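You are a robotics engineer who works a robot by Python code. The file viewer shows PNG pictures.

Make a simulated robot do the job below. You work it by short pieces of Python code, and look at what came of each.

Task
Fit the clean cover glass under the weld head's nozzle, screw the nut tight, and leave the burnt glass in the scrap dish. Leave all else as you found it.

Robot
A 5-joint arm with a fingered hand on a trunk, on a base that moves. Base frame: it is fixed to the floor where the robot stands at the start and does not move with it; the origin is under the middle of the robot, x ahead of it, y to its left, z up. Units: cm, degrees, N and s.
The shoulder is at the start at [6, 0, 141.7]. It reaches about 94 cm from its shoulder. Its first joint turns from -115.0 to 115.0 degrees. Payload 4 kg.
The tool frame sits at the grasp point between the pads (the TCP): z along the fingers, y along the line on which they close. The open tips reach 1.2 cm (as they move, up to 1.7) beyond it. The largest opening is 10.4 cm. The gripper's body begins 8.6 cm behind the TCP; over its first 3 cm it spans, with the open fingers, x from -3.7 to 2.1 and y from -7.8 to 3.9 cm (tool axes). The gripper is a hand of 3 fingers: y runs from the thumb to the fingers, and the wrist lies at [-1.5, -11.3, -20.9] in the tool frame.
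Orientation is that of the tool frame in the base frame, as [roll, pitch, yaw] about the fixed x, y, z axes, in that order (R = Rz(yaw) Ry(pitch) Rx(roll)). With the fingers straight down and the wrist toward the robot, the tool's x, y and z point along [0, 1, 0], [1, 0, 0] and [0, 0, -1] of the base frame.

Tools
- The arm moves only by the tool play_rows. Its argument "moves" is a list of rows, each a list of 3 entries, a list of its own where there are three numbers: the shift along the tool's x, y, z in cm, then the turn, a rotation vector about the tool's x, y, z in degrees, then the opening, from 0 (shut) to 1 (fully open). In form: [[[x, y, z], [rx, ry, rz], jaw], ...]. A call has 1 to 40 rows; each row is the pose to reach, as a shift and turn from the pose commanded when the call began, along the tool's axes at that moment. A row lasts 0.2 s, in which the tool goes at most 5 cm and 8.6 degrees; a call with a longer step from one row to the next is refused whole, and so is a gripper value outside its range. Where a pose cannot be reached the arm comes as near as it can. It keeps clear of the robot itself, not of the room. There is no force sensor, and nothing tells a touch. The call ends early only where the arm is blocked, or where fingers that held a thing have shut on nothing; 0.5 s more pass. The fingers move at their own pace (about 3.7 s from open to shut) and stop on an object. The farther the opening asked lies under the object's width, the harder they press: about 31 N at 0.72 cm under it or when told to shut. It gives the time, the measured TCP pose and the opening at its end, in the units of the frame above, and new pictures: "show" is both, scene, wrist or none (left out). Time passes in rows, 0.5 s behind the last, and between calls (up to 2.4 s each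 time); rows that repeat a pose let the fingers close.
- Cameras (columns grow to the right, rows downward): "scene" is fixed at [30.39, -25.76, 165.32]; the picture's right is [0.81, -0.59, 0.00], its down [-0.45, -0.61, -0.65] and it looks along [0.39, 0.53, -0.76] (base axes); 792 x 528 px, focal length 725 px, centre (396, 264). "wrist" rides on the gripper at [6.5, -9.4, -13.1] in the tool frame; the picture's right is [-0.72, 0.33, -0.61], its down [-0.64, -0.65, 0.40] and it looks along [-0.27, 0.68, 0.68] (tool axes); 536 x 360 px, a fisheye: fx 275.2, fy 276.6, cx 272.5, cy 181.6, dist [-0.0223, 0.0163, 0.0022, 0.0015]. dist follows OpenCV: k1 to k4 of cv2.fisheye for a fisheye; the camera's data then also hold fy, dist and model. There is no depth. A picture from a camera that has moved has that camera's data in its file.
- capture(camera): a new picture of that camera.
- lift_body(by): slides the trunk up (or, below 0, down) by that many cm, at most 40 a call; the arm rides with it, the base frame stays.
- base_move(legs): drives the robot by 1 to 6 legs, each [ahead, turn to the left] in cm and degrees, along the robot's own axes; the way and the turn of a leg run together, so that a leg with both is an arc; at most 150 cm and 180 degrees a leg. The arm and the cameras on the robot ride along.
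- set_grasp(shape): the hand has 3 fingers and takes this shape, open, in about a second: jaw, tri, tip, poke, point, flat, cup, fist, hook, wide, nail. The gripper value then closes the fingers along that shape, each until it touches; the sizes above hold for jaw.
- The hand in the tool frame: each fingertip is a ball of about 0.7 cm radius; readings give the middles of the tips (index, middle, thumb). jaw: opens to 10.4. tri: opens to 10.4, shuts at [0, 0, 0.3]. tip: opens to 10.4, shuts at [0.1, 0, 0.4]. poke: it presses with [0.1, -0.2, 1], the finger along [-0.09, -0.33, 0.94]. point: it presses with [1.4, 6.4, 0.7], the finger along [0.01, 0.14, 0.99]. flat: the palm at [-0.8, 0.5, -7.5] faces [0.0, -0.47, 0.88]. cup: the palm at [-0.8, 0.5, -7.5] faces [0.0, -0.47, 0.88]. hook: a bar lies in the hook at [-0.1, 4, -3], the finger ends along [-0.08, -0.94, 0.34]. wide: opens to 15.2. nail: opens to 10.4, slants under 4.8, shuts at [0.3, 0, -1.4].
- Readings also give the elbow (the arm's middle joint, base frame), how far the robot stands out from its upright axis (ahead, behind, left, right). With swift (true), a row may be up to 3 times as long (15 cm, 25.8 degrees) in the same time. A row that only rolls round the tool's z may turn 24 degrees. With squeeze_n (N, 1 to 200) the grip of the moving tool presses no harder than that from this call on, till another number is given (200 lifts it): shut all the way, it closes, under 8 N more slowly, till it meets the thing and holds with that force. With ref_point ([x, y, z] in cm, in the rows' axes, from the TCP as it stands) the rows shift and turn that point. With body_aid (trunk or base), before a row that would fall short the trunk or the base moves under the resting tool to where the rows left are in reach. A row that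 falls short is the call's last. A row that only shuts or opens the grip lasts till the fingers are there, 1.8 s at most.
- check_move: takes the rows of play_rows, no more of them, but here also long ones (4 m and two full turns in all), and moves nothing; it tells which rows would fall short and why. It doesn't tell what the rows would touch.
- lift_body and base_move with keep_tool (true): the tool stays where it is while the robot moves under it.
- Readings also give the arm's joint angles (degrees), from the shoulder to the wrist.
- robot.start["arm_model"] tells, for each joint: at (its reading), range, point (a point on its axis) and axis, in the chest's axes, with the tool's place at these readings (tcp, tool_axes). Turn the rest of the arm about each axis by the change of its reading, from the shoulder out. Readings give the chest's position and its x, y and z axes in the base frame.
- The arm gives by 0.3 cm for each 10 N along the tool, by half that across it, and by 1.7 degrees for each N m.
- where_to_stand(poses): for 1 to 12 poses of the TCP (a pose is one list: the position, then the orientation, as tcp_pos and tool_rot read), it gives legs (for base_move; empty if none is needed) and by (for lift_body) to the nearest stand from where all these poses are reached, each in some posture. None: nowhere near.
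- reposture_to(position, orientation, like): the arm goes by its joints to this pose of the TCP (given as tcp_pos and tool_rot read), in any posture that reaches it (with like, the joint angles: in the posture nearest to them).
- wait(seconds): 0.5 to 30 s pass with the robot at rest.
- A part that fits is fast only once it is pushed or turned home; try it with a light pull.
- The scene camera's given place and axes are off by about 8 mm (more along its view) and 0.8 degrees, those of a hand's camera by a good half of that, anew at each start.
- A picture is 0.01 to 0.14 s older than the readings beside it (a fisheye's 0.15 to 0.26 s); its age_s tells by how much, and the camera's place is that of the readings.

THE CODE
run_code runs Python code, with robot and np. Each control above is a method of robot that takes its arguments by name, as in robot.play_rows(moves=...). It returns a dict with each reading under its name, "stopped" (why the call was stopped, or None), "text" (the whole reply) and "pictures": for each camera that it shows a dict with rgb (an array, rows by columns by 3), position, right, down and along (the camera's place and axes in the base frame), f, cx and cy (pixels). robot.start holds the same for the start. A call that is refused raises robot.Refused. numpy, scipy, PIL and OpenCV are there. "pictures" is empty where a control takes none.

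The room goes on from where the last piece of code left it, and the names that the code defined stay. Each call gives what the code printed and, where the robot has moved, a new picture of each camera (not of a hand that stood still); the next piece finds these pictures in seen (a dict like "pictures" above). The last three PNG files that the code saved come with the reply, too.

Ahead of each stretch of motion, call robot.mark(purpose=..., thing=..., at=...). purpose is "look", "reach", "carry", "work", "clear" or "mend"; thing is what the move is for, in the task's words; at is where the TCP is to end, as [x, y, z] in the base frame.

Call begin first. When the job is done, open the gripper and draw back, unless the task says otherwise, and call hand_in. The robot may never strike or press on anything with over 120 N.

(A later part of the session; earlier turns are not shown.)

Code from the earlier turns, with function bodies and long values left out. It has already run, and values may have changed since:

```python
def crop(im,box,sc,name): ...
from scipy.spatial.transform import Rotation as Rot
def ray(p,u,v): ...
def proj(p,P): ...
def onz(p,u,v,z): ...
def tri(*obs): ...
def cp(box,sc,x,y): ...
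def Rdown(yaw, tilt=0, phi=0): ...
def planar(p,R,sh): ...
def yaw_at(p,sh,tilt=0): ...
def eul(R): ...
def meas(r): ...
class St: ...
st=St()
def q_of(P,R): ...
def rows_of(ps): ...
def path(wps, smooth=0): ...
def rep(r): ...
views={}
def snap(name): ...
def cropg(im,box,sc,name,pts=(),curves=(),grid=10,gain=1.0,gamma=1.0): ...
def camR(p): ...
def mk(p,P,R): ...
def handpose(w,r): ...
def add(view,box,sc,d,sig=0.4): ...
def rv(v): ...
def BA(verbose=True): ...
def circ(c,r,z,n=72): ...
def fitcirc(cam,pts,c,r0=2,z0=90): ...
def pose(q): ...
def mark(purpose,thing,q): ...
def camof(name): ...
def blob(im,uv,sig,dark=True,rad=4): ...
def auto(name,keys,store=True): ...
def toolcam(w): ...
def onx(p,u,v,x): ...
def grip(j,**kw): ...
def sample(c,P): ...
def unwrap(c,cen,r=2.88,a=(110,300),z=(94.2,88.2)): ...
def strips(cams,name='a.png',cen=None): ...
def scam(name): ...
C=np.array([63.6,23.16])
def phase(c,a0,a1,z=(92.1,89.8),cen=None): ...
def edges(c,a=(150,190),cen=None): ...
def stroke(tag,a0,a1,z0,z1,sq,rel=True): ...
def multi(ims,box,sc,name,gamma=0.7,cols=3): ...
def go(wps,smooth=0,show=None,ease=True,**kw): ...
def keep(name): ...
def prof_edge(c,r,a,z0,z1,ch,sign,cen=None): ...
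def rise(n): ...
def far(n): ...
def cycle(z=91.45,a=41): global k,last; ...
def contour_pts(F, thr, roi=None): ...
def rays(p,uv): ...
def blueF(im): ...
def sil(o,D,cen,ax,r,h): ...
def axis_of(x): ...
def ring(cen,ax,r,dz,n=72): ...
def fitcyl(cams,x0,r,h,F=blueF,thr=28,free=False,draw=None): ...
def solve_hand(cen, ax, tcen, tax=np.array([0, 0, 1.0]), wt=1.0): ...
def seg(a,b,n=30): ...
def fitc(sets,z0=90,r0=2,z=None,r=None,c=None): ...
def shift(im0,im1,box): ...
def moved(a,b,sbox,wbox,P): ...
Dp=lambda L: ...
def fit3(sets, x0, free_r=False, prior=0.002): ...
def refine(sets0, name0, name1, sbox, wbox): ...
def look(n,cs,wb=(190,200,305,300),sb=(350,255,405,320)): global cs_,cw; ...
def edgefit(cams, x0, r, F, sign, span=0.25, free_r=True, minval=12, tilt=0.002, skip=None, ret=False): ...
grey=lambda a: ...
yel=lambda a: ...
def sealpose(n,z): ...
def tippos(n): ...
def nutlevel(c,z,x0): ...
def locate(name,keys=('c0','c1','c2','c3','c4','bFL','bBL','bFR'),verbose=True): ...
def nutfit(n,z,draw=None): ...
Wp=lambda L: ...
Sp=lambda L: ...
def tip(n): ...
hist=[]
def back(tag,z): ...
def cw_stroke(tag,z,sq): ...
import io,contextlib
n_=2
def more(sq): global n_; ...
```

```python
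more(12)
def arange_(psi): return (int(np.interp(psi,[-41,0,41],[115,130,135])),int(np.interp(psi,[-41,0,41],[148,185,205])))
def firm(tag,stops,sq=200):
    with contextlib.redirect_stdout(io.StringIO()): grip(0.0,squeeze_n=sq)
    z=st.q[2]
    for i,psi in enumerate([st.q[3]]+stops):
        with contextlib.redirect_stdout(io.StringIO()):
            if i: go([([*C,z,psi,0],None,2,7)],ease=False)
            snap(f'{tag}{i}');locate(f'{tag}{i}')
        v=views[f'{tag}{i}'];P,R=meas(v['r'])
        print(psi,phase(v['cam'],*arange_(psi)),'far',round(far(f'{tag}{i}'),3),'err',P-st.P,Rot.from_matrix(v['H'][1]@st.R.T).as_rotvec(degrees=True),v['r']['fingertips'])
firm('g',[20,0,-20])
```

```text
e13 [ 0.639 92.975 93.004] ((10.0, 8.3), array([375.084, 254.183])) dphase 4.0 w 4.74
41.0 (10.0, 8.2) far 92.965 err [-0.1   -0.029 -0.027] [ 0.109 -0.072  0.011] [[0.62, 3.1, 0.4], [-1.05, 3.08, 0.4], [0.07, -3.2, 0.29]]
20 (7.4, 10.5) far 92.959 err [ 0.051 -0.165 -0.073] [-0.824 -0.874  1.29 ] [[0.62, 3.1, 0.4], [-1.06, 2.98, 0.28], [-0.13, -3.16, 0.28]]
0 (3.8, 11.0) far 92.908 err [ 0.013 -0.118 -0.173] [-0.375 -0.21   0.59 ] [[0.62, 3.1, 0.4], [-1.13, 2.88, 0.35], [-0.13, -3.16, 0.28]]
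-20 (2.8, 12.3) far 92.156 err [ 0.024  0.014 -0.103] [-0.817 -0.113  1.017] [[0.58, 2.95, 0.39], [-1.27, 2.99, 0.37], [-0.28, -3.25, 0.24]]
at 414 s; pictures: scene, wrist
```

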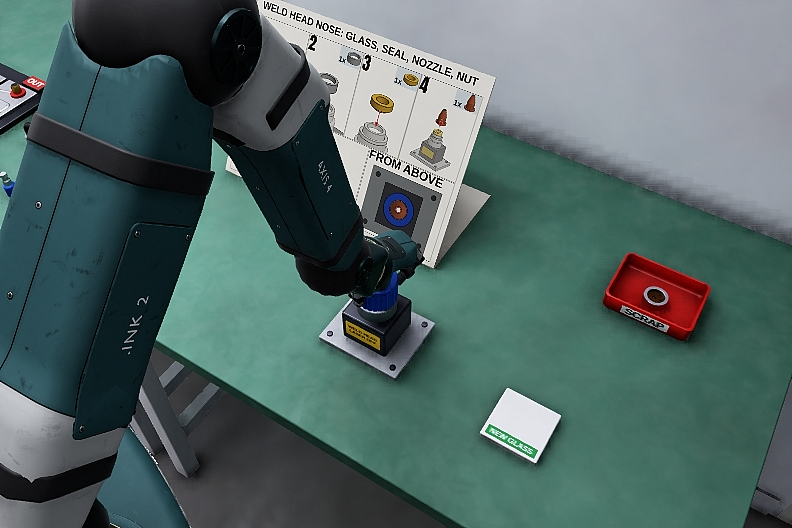

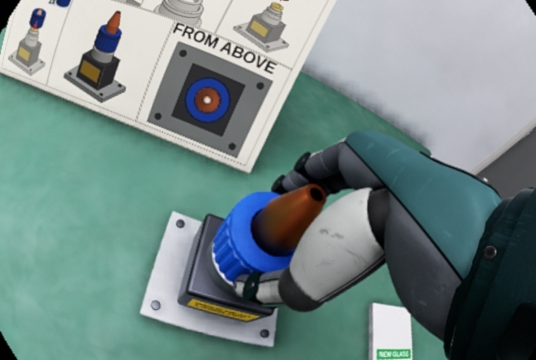

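```python
def steps(tag,stops):
    z=st.q[2]
    for i,psi in enumerate(stops):
        with contextlib.redirect_stdout(io.StringIO()):
            go([([*C,z,psi,0],None,2,7)],ease=False);snap(f'{tag}{i}');locate(f'{tag}{i}')
        v=views[f'{tag}{i}'];P,R=meas(v['r'])
        print(psi,phase(v['cam'],*arange_(psi)),'scene',phase(scam(f'{tag}{i}'),245,295,z=(90.8,89.6)),'err',P-st.P,Rot.from_matrix(v['H'][1]@st.R.T).as_rotvec(degrees=True),v['r']['fingertips'])
print([phase(scam(n),245,295,z=(90.8,89.6)) for n in('g1','g2','g3')])
steps('h',[-30,-40])
```

```text
[(1.9, 3.2), (13.7, 5.6), (10.1, 2.3)]
-30 (12.5, 12.3) scene (1.6, 6.1) err [-0.039  0.077  0.016] [-0.969 -0.531  1.266] [[0.48, 3.03, 0.42], [-1.27, 2.99, 0.37], [-0.28, -3.25, 0.24]]
-40 (3.5, 12.1) scene (2.1, 0.6) err [-0.07  -0.037  0.066] [-1.411 -0.292  1.496] [[0.48, 3.03, 0.42], [-1.24, 3.05, 0.35], [-0.28, -3.25, 0.24]]
at 416 s; pictures: scene, wrist
```

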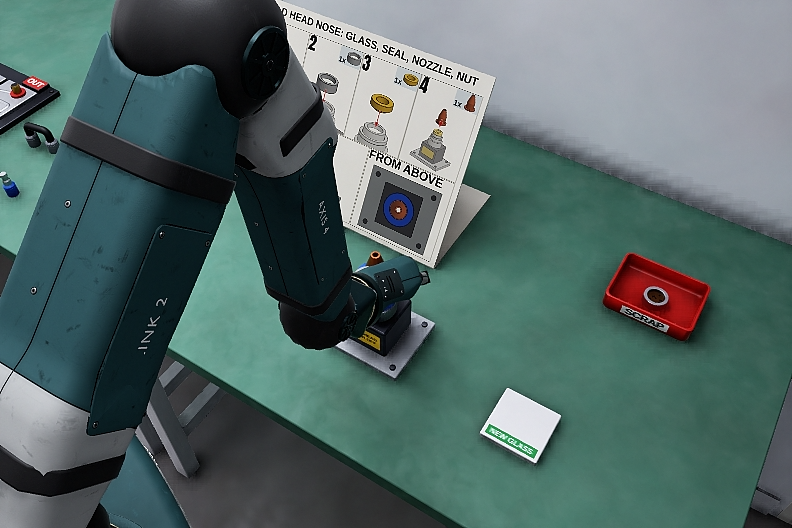

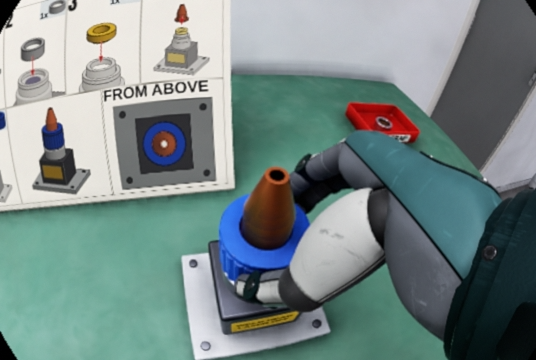

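```python
grip(0.64);go([([*C,91.1,32,0],None,2,8.2)]);snap('e14');locate('e14');print(rise('e14'),phase(views['e14']['cam'],135,200),tip('e14'))
firm('i',[22,12])
```

```text
t 416.9 q [ 63.6    23.16   91.053 -40.      0.   ] err [-0.05   0.183  0.106] [0.075 0.066 0.132] w 6.68 tips [[0.63, 4.0, 0.45], [-1.12, 4.03, 0.31], [-0.05, -4.35, 0.3]] stop None
t 420.2 q [63.6  23.16 91.1  32.    0.  ] err [ 0.077  0.162 -0.12 ] [ 0.11   0.005 -0.084] w 6.57 tips [[0.63, 4.0, 0.45], [-1.07, 4.02, 0.47], [0.02, -4.19, 0.32]] stop None
e14 6 x [ 0.09 -0.12  0.07  0.01 -0.02 -0.04  0.26] cost 2.0 G at [63.71  23.223 91.038]
(np.float64(0.59), np.float64(92.946), np.float64(93.035)) (13.6, 9.9) [374.828 254.331]
32.0 (13.0, 9.1) far 92.925 err [-0.023  0.072 -0.08 ] [ 0.121  0.187 -0.059] [[0.52, 3.14, 0.46], [-1.07, 3.08, 0.41], [0.08, -3.25, 0.21]]
22 (13.4, 9.0) far 92.921 err [-0.218  0.175 -0.185] [-0.313 -0.79   1.381] [[0.59, 3.06, 0.39], [-1.05, 3.06, 0.3], [-0.67, -3.25, 0.31]]
12 (10.5, 10.4) far 92.915 err [-0.188  0.38  -0.239] [-0.078 -0.415  0.954] [[0.69, 2.84, 0.35], [-1.1, 2.94, 0.39], [-0.92, -3.35, 0.27]]
at 423 s; pictures: scene, wrist
```

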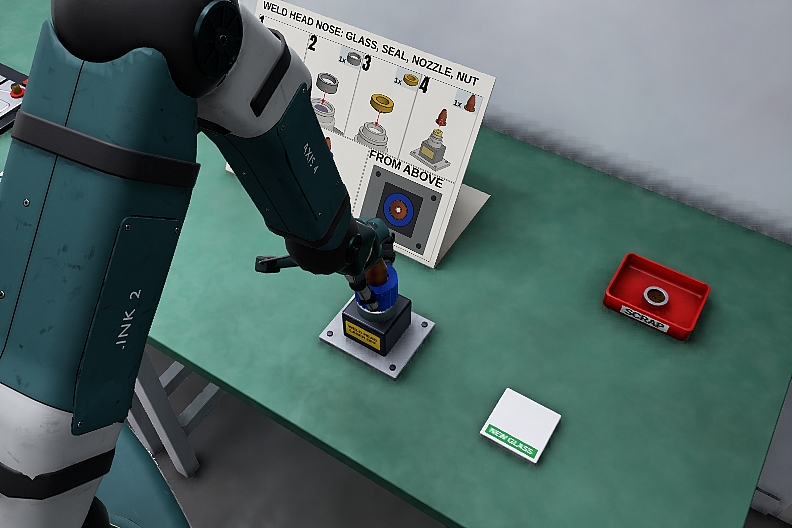

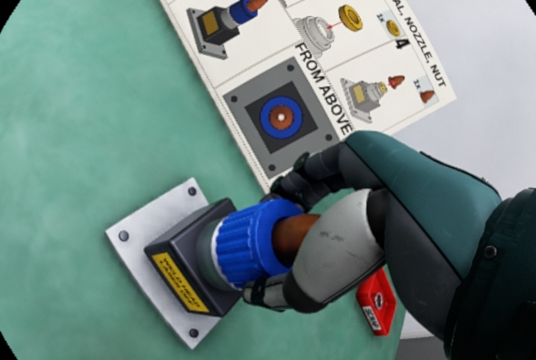

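```python
print([phase(scam(n),262,300,z=(92.2,89.8)) for n in('0','e14','i0','i1','i2')])
steps('j',[2])
print(phase(scam('j0'),262,300,z=(92.2,89.8)))
strips([views[n]['cam'] for n in ['i0','i1','i2','j0']])
```

```text
[(14.3, 0.7), (7.8, 4.0), (7.8, 6.3), (3.8, 1.8), (3.7, 4.7)]
2 (11.2, 10.9) scene (5.2, 3.6) err [-0.32   0.798 -0.017] [-0.393 -0.359  1.592] [[0.65, 2.55, 0.39], [-1.21, 3.0, 0.4], [1.59, -2.44, 0.14]]
(3.7, 4.6)
at 424 s; pictures: scene, wrist, a.png
```

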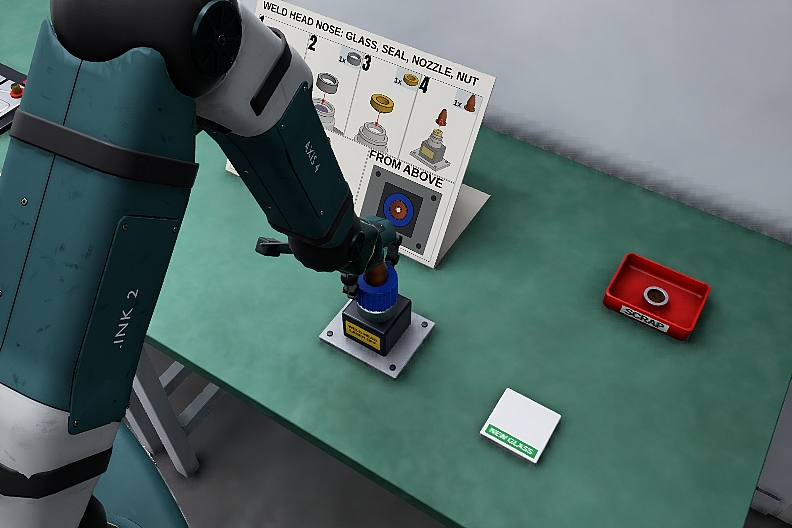

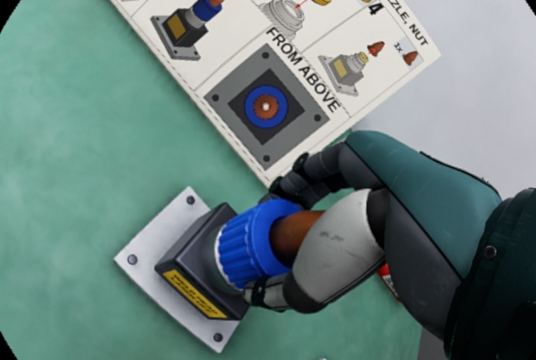

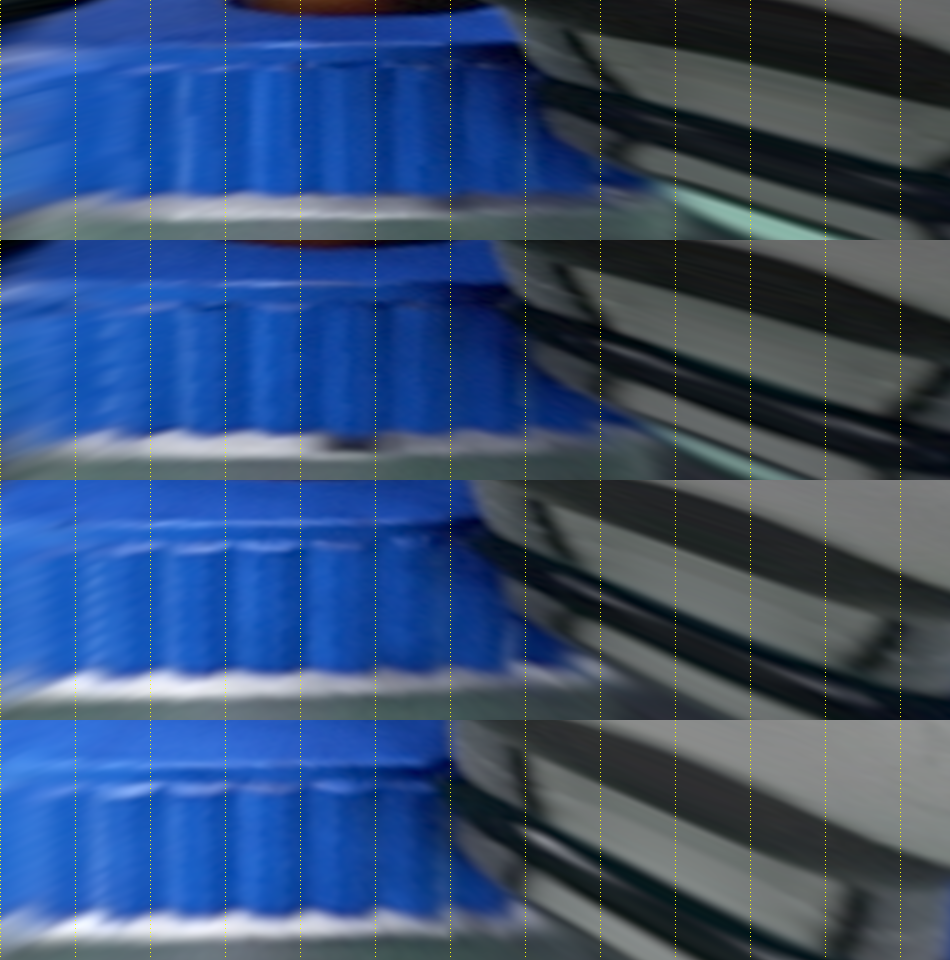

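```python
mark("clear","nut",[57,16,106,0])
grip(0.74);snap('k1');locate('k1');print(rise('k1'),phase(views['k1']['cam'],130,185))
go([([*C,100.5,0,0],0.9,2.4),([61.5,21,104,0,0],1,2.5),([57,16,106,0,0],1,3)],smooth=1);snap('end');locate('end')
print(tip('0'),tip('end'))
multi([views[n]['w']['rgb'] for n in['a','end']],(90,110,260,290),4,'a.png',cols=2)
multi([views[n]['s']['rgb'] for n in['0','end']],(470,240,720,470),3,'b.png',cols=2)
```

```text
t 425.8 q [63.6  23.16 91.1   2.    0.  ] err [0.06  0.238 0.003] [ 0.258 -0.316 -0.017] w 7.58 tips [[0.59, 4.63, 0.29], [-1.09, 4.55, 0.42], [0.01, -4.76, 0.32]] stop None
k1 7 x [-0.06 -0.06  0.02 -0.05 -0.02 -0.05  0.06] cost 1.8 G at [63.65  23.288 91.142]
(np.float64(0.518), np.float64(92.873), np.float64(92.49)) (11.0, 11.9)
t 428.2 q [ 57.  16. 106.   0.   0.] err [-0.006 -0.002 -0.06 ] [ 0.238 -0.337 -0.093] w 9.88 tips [[0.55, 5.85, 0.23], [-1.06, 5.92, 0.39], [0.12, -5.96, 0.26]] stop None
end 8 x [ 0.05  0.02  0.05  0.03 -0.09  0.01 -0.  ] cost 0.7 G at [ 57.042  15.967 106.009]
[374.797 253.979] [374.873 254.055]
at 428 s; pictures: scene, wrist, a.png, b.png
```

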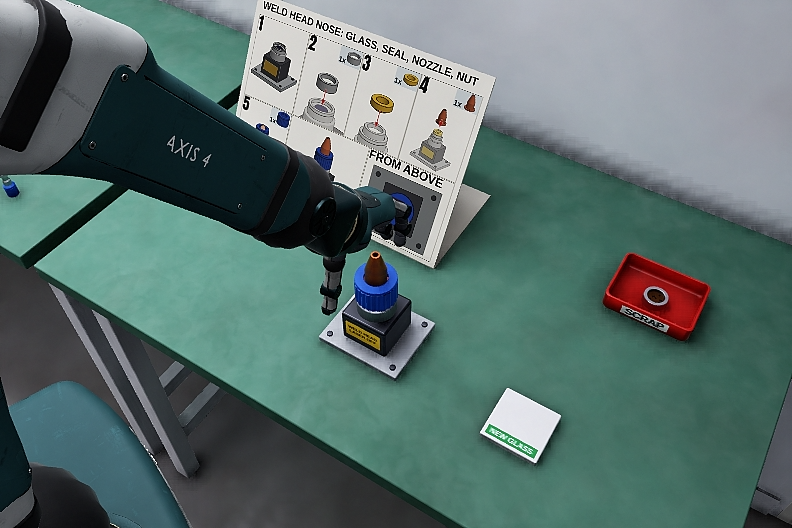

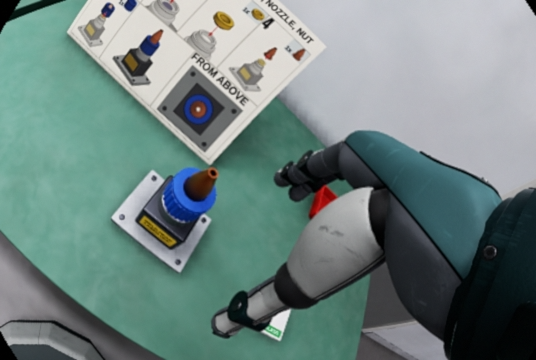

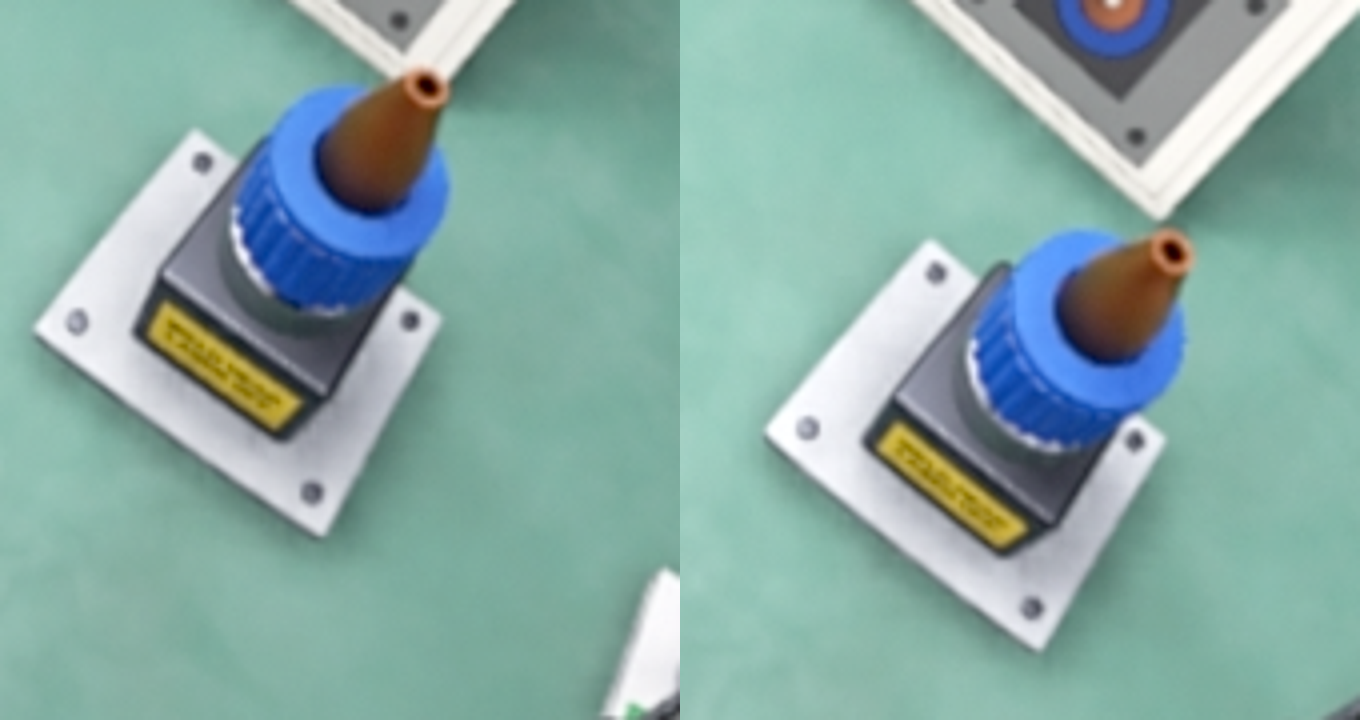

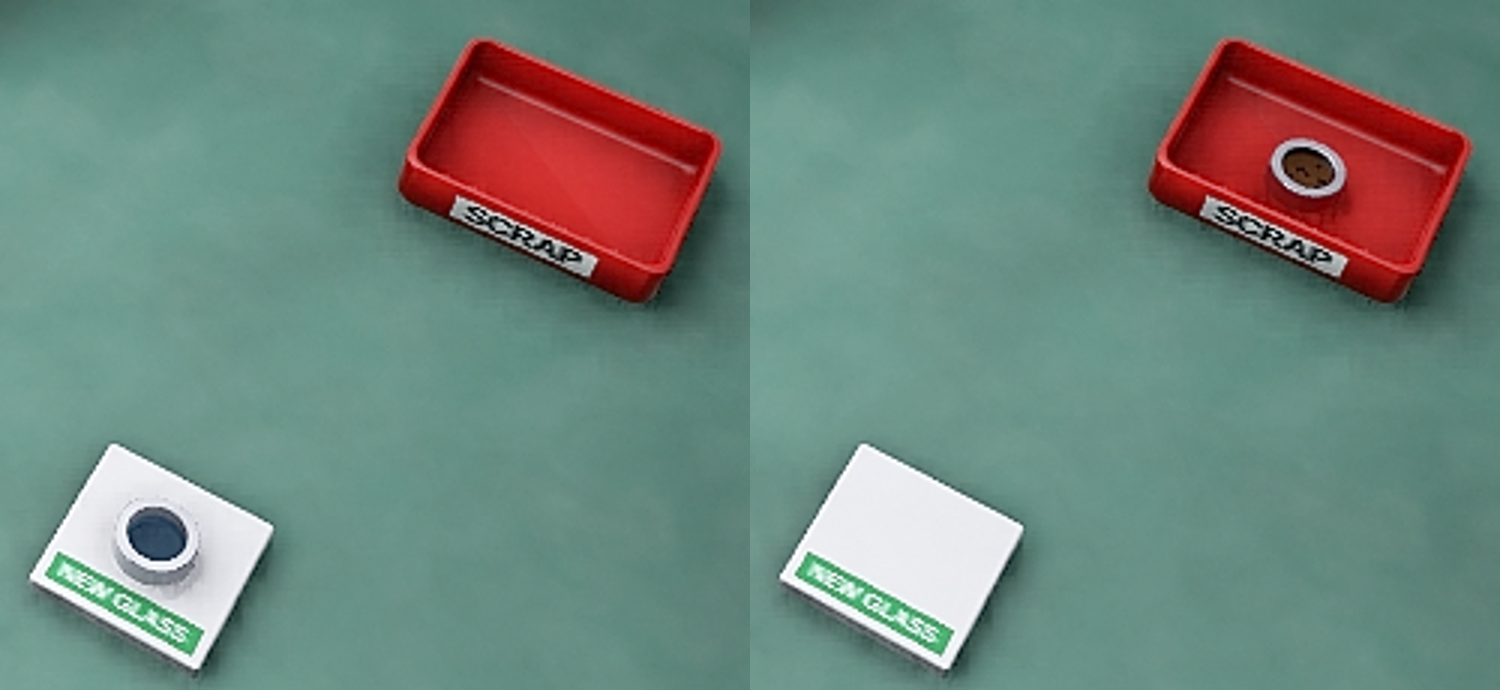

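```python
print(far('0'),far('end'),shift(views['0']['s']['rgb'],views['end']['s']['rgb'],(352,258,402,314)))
print([phase(scam(n),200,270) for n in('0','end')],[phase(views[n]['cam'],160,220) for n in('a','end')])
multi([views[n]['s']['rgb'] for n in['0','end']],(345,245,410,330),9,'a.png',cols=2)
```

```text
92.95829547118903 92.95253548774942 [0.032 0.04 ]
[(9.4, 5.5), (10.8, 4.5)] [(9.4, 7.9), (10.5, 7.5)]
at 428 s; pictures: a.png
```

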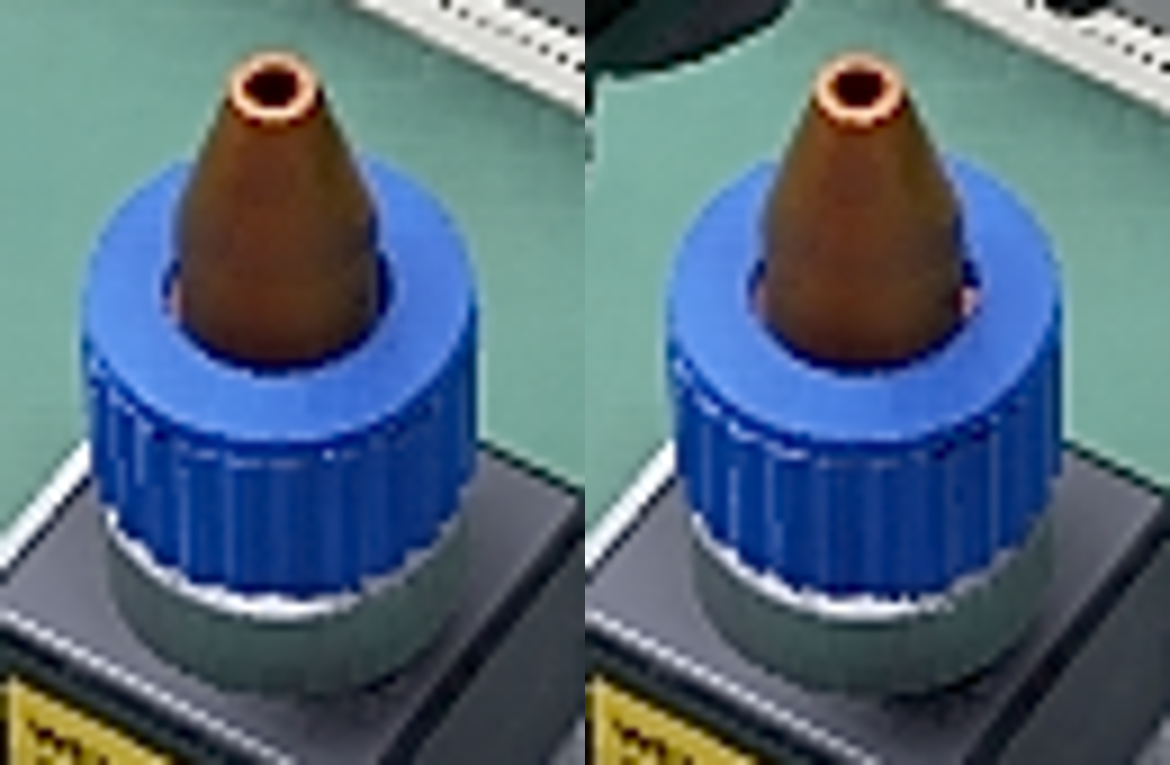

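Request:
hand_in()

```text
Handed in.
```

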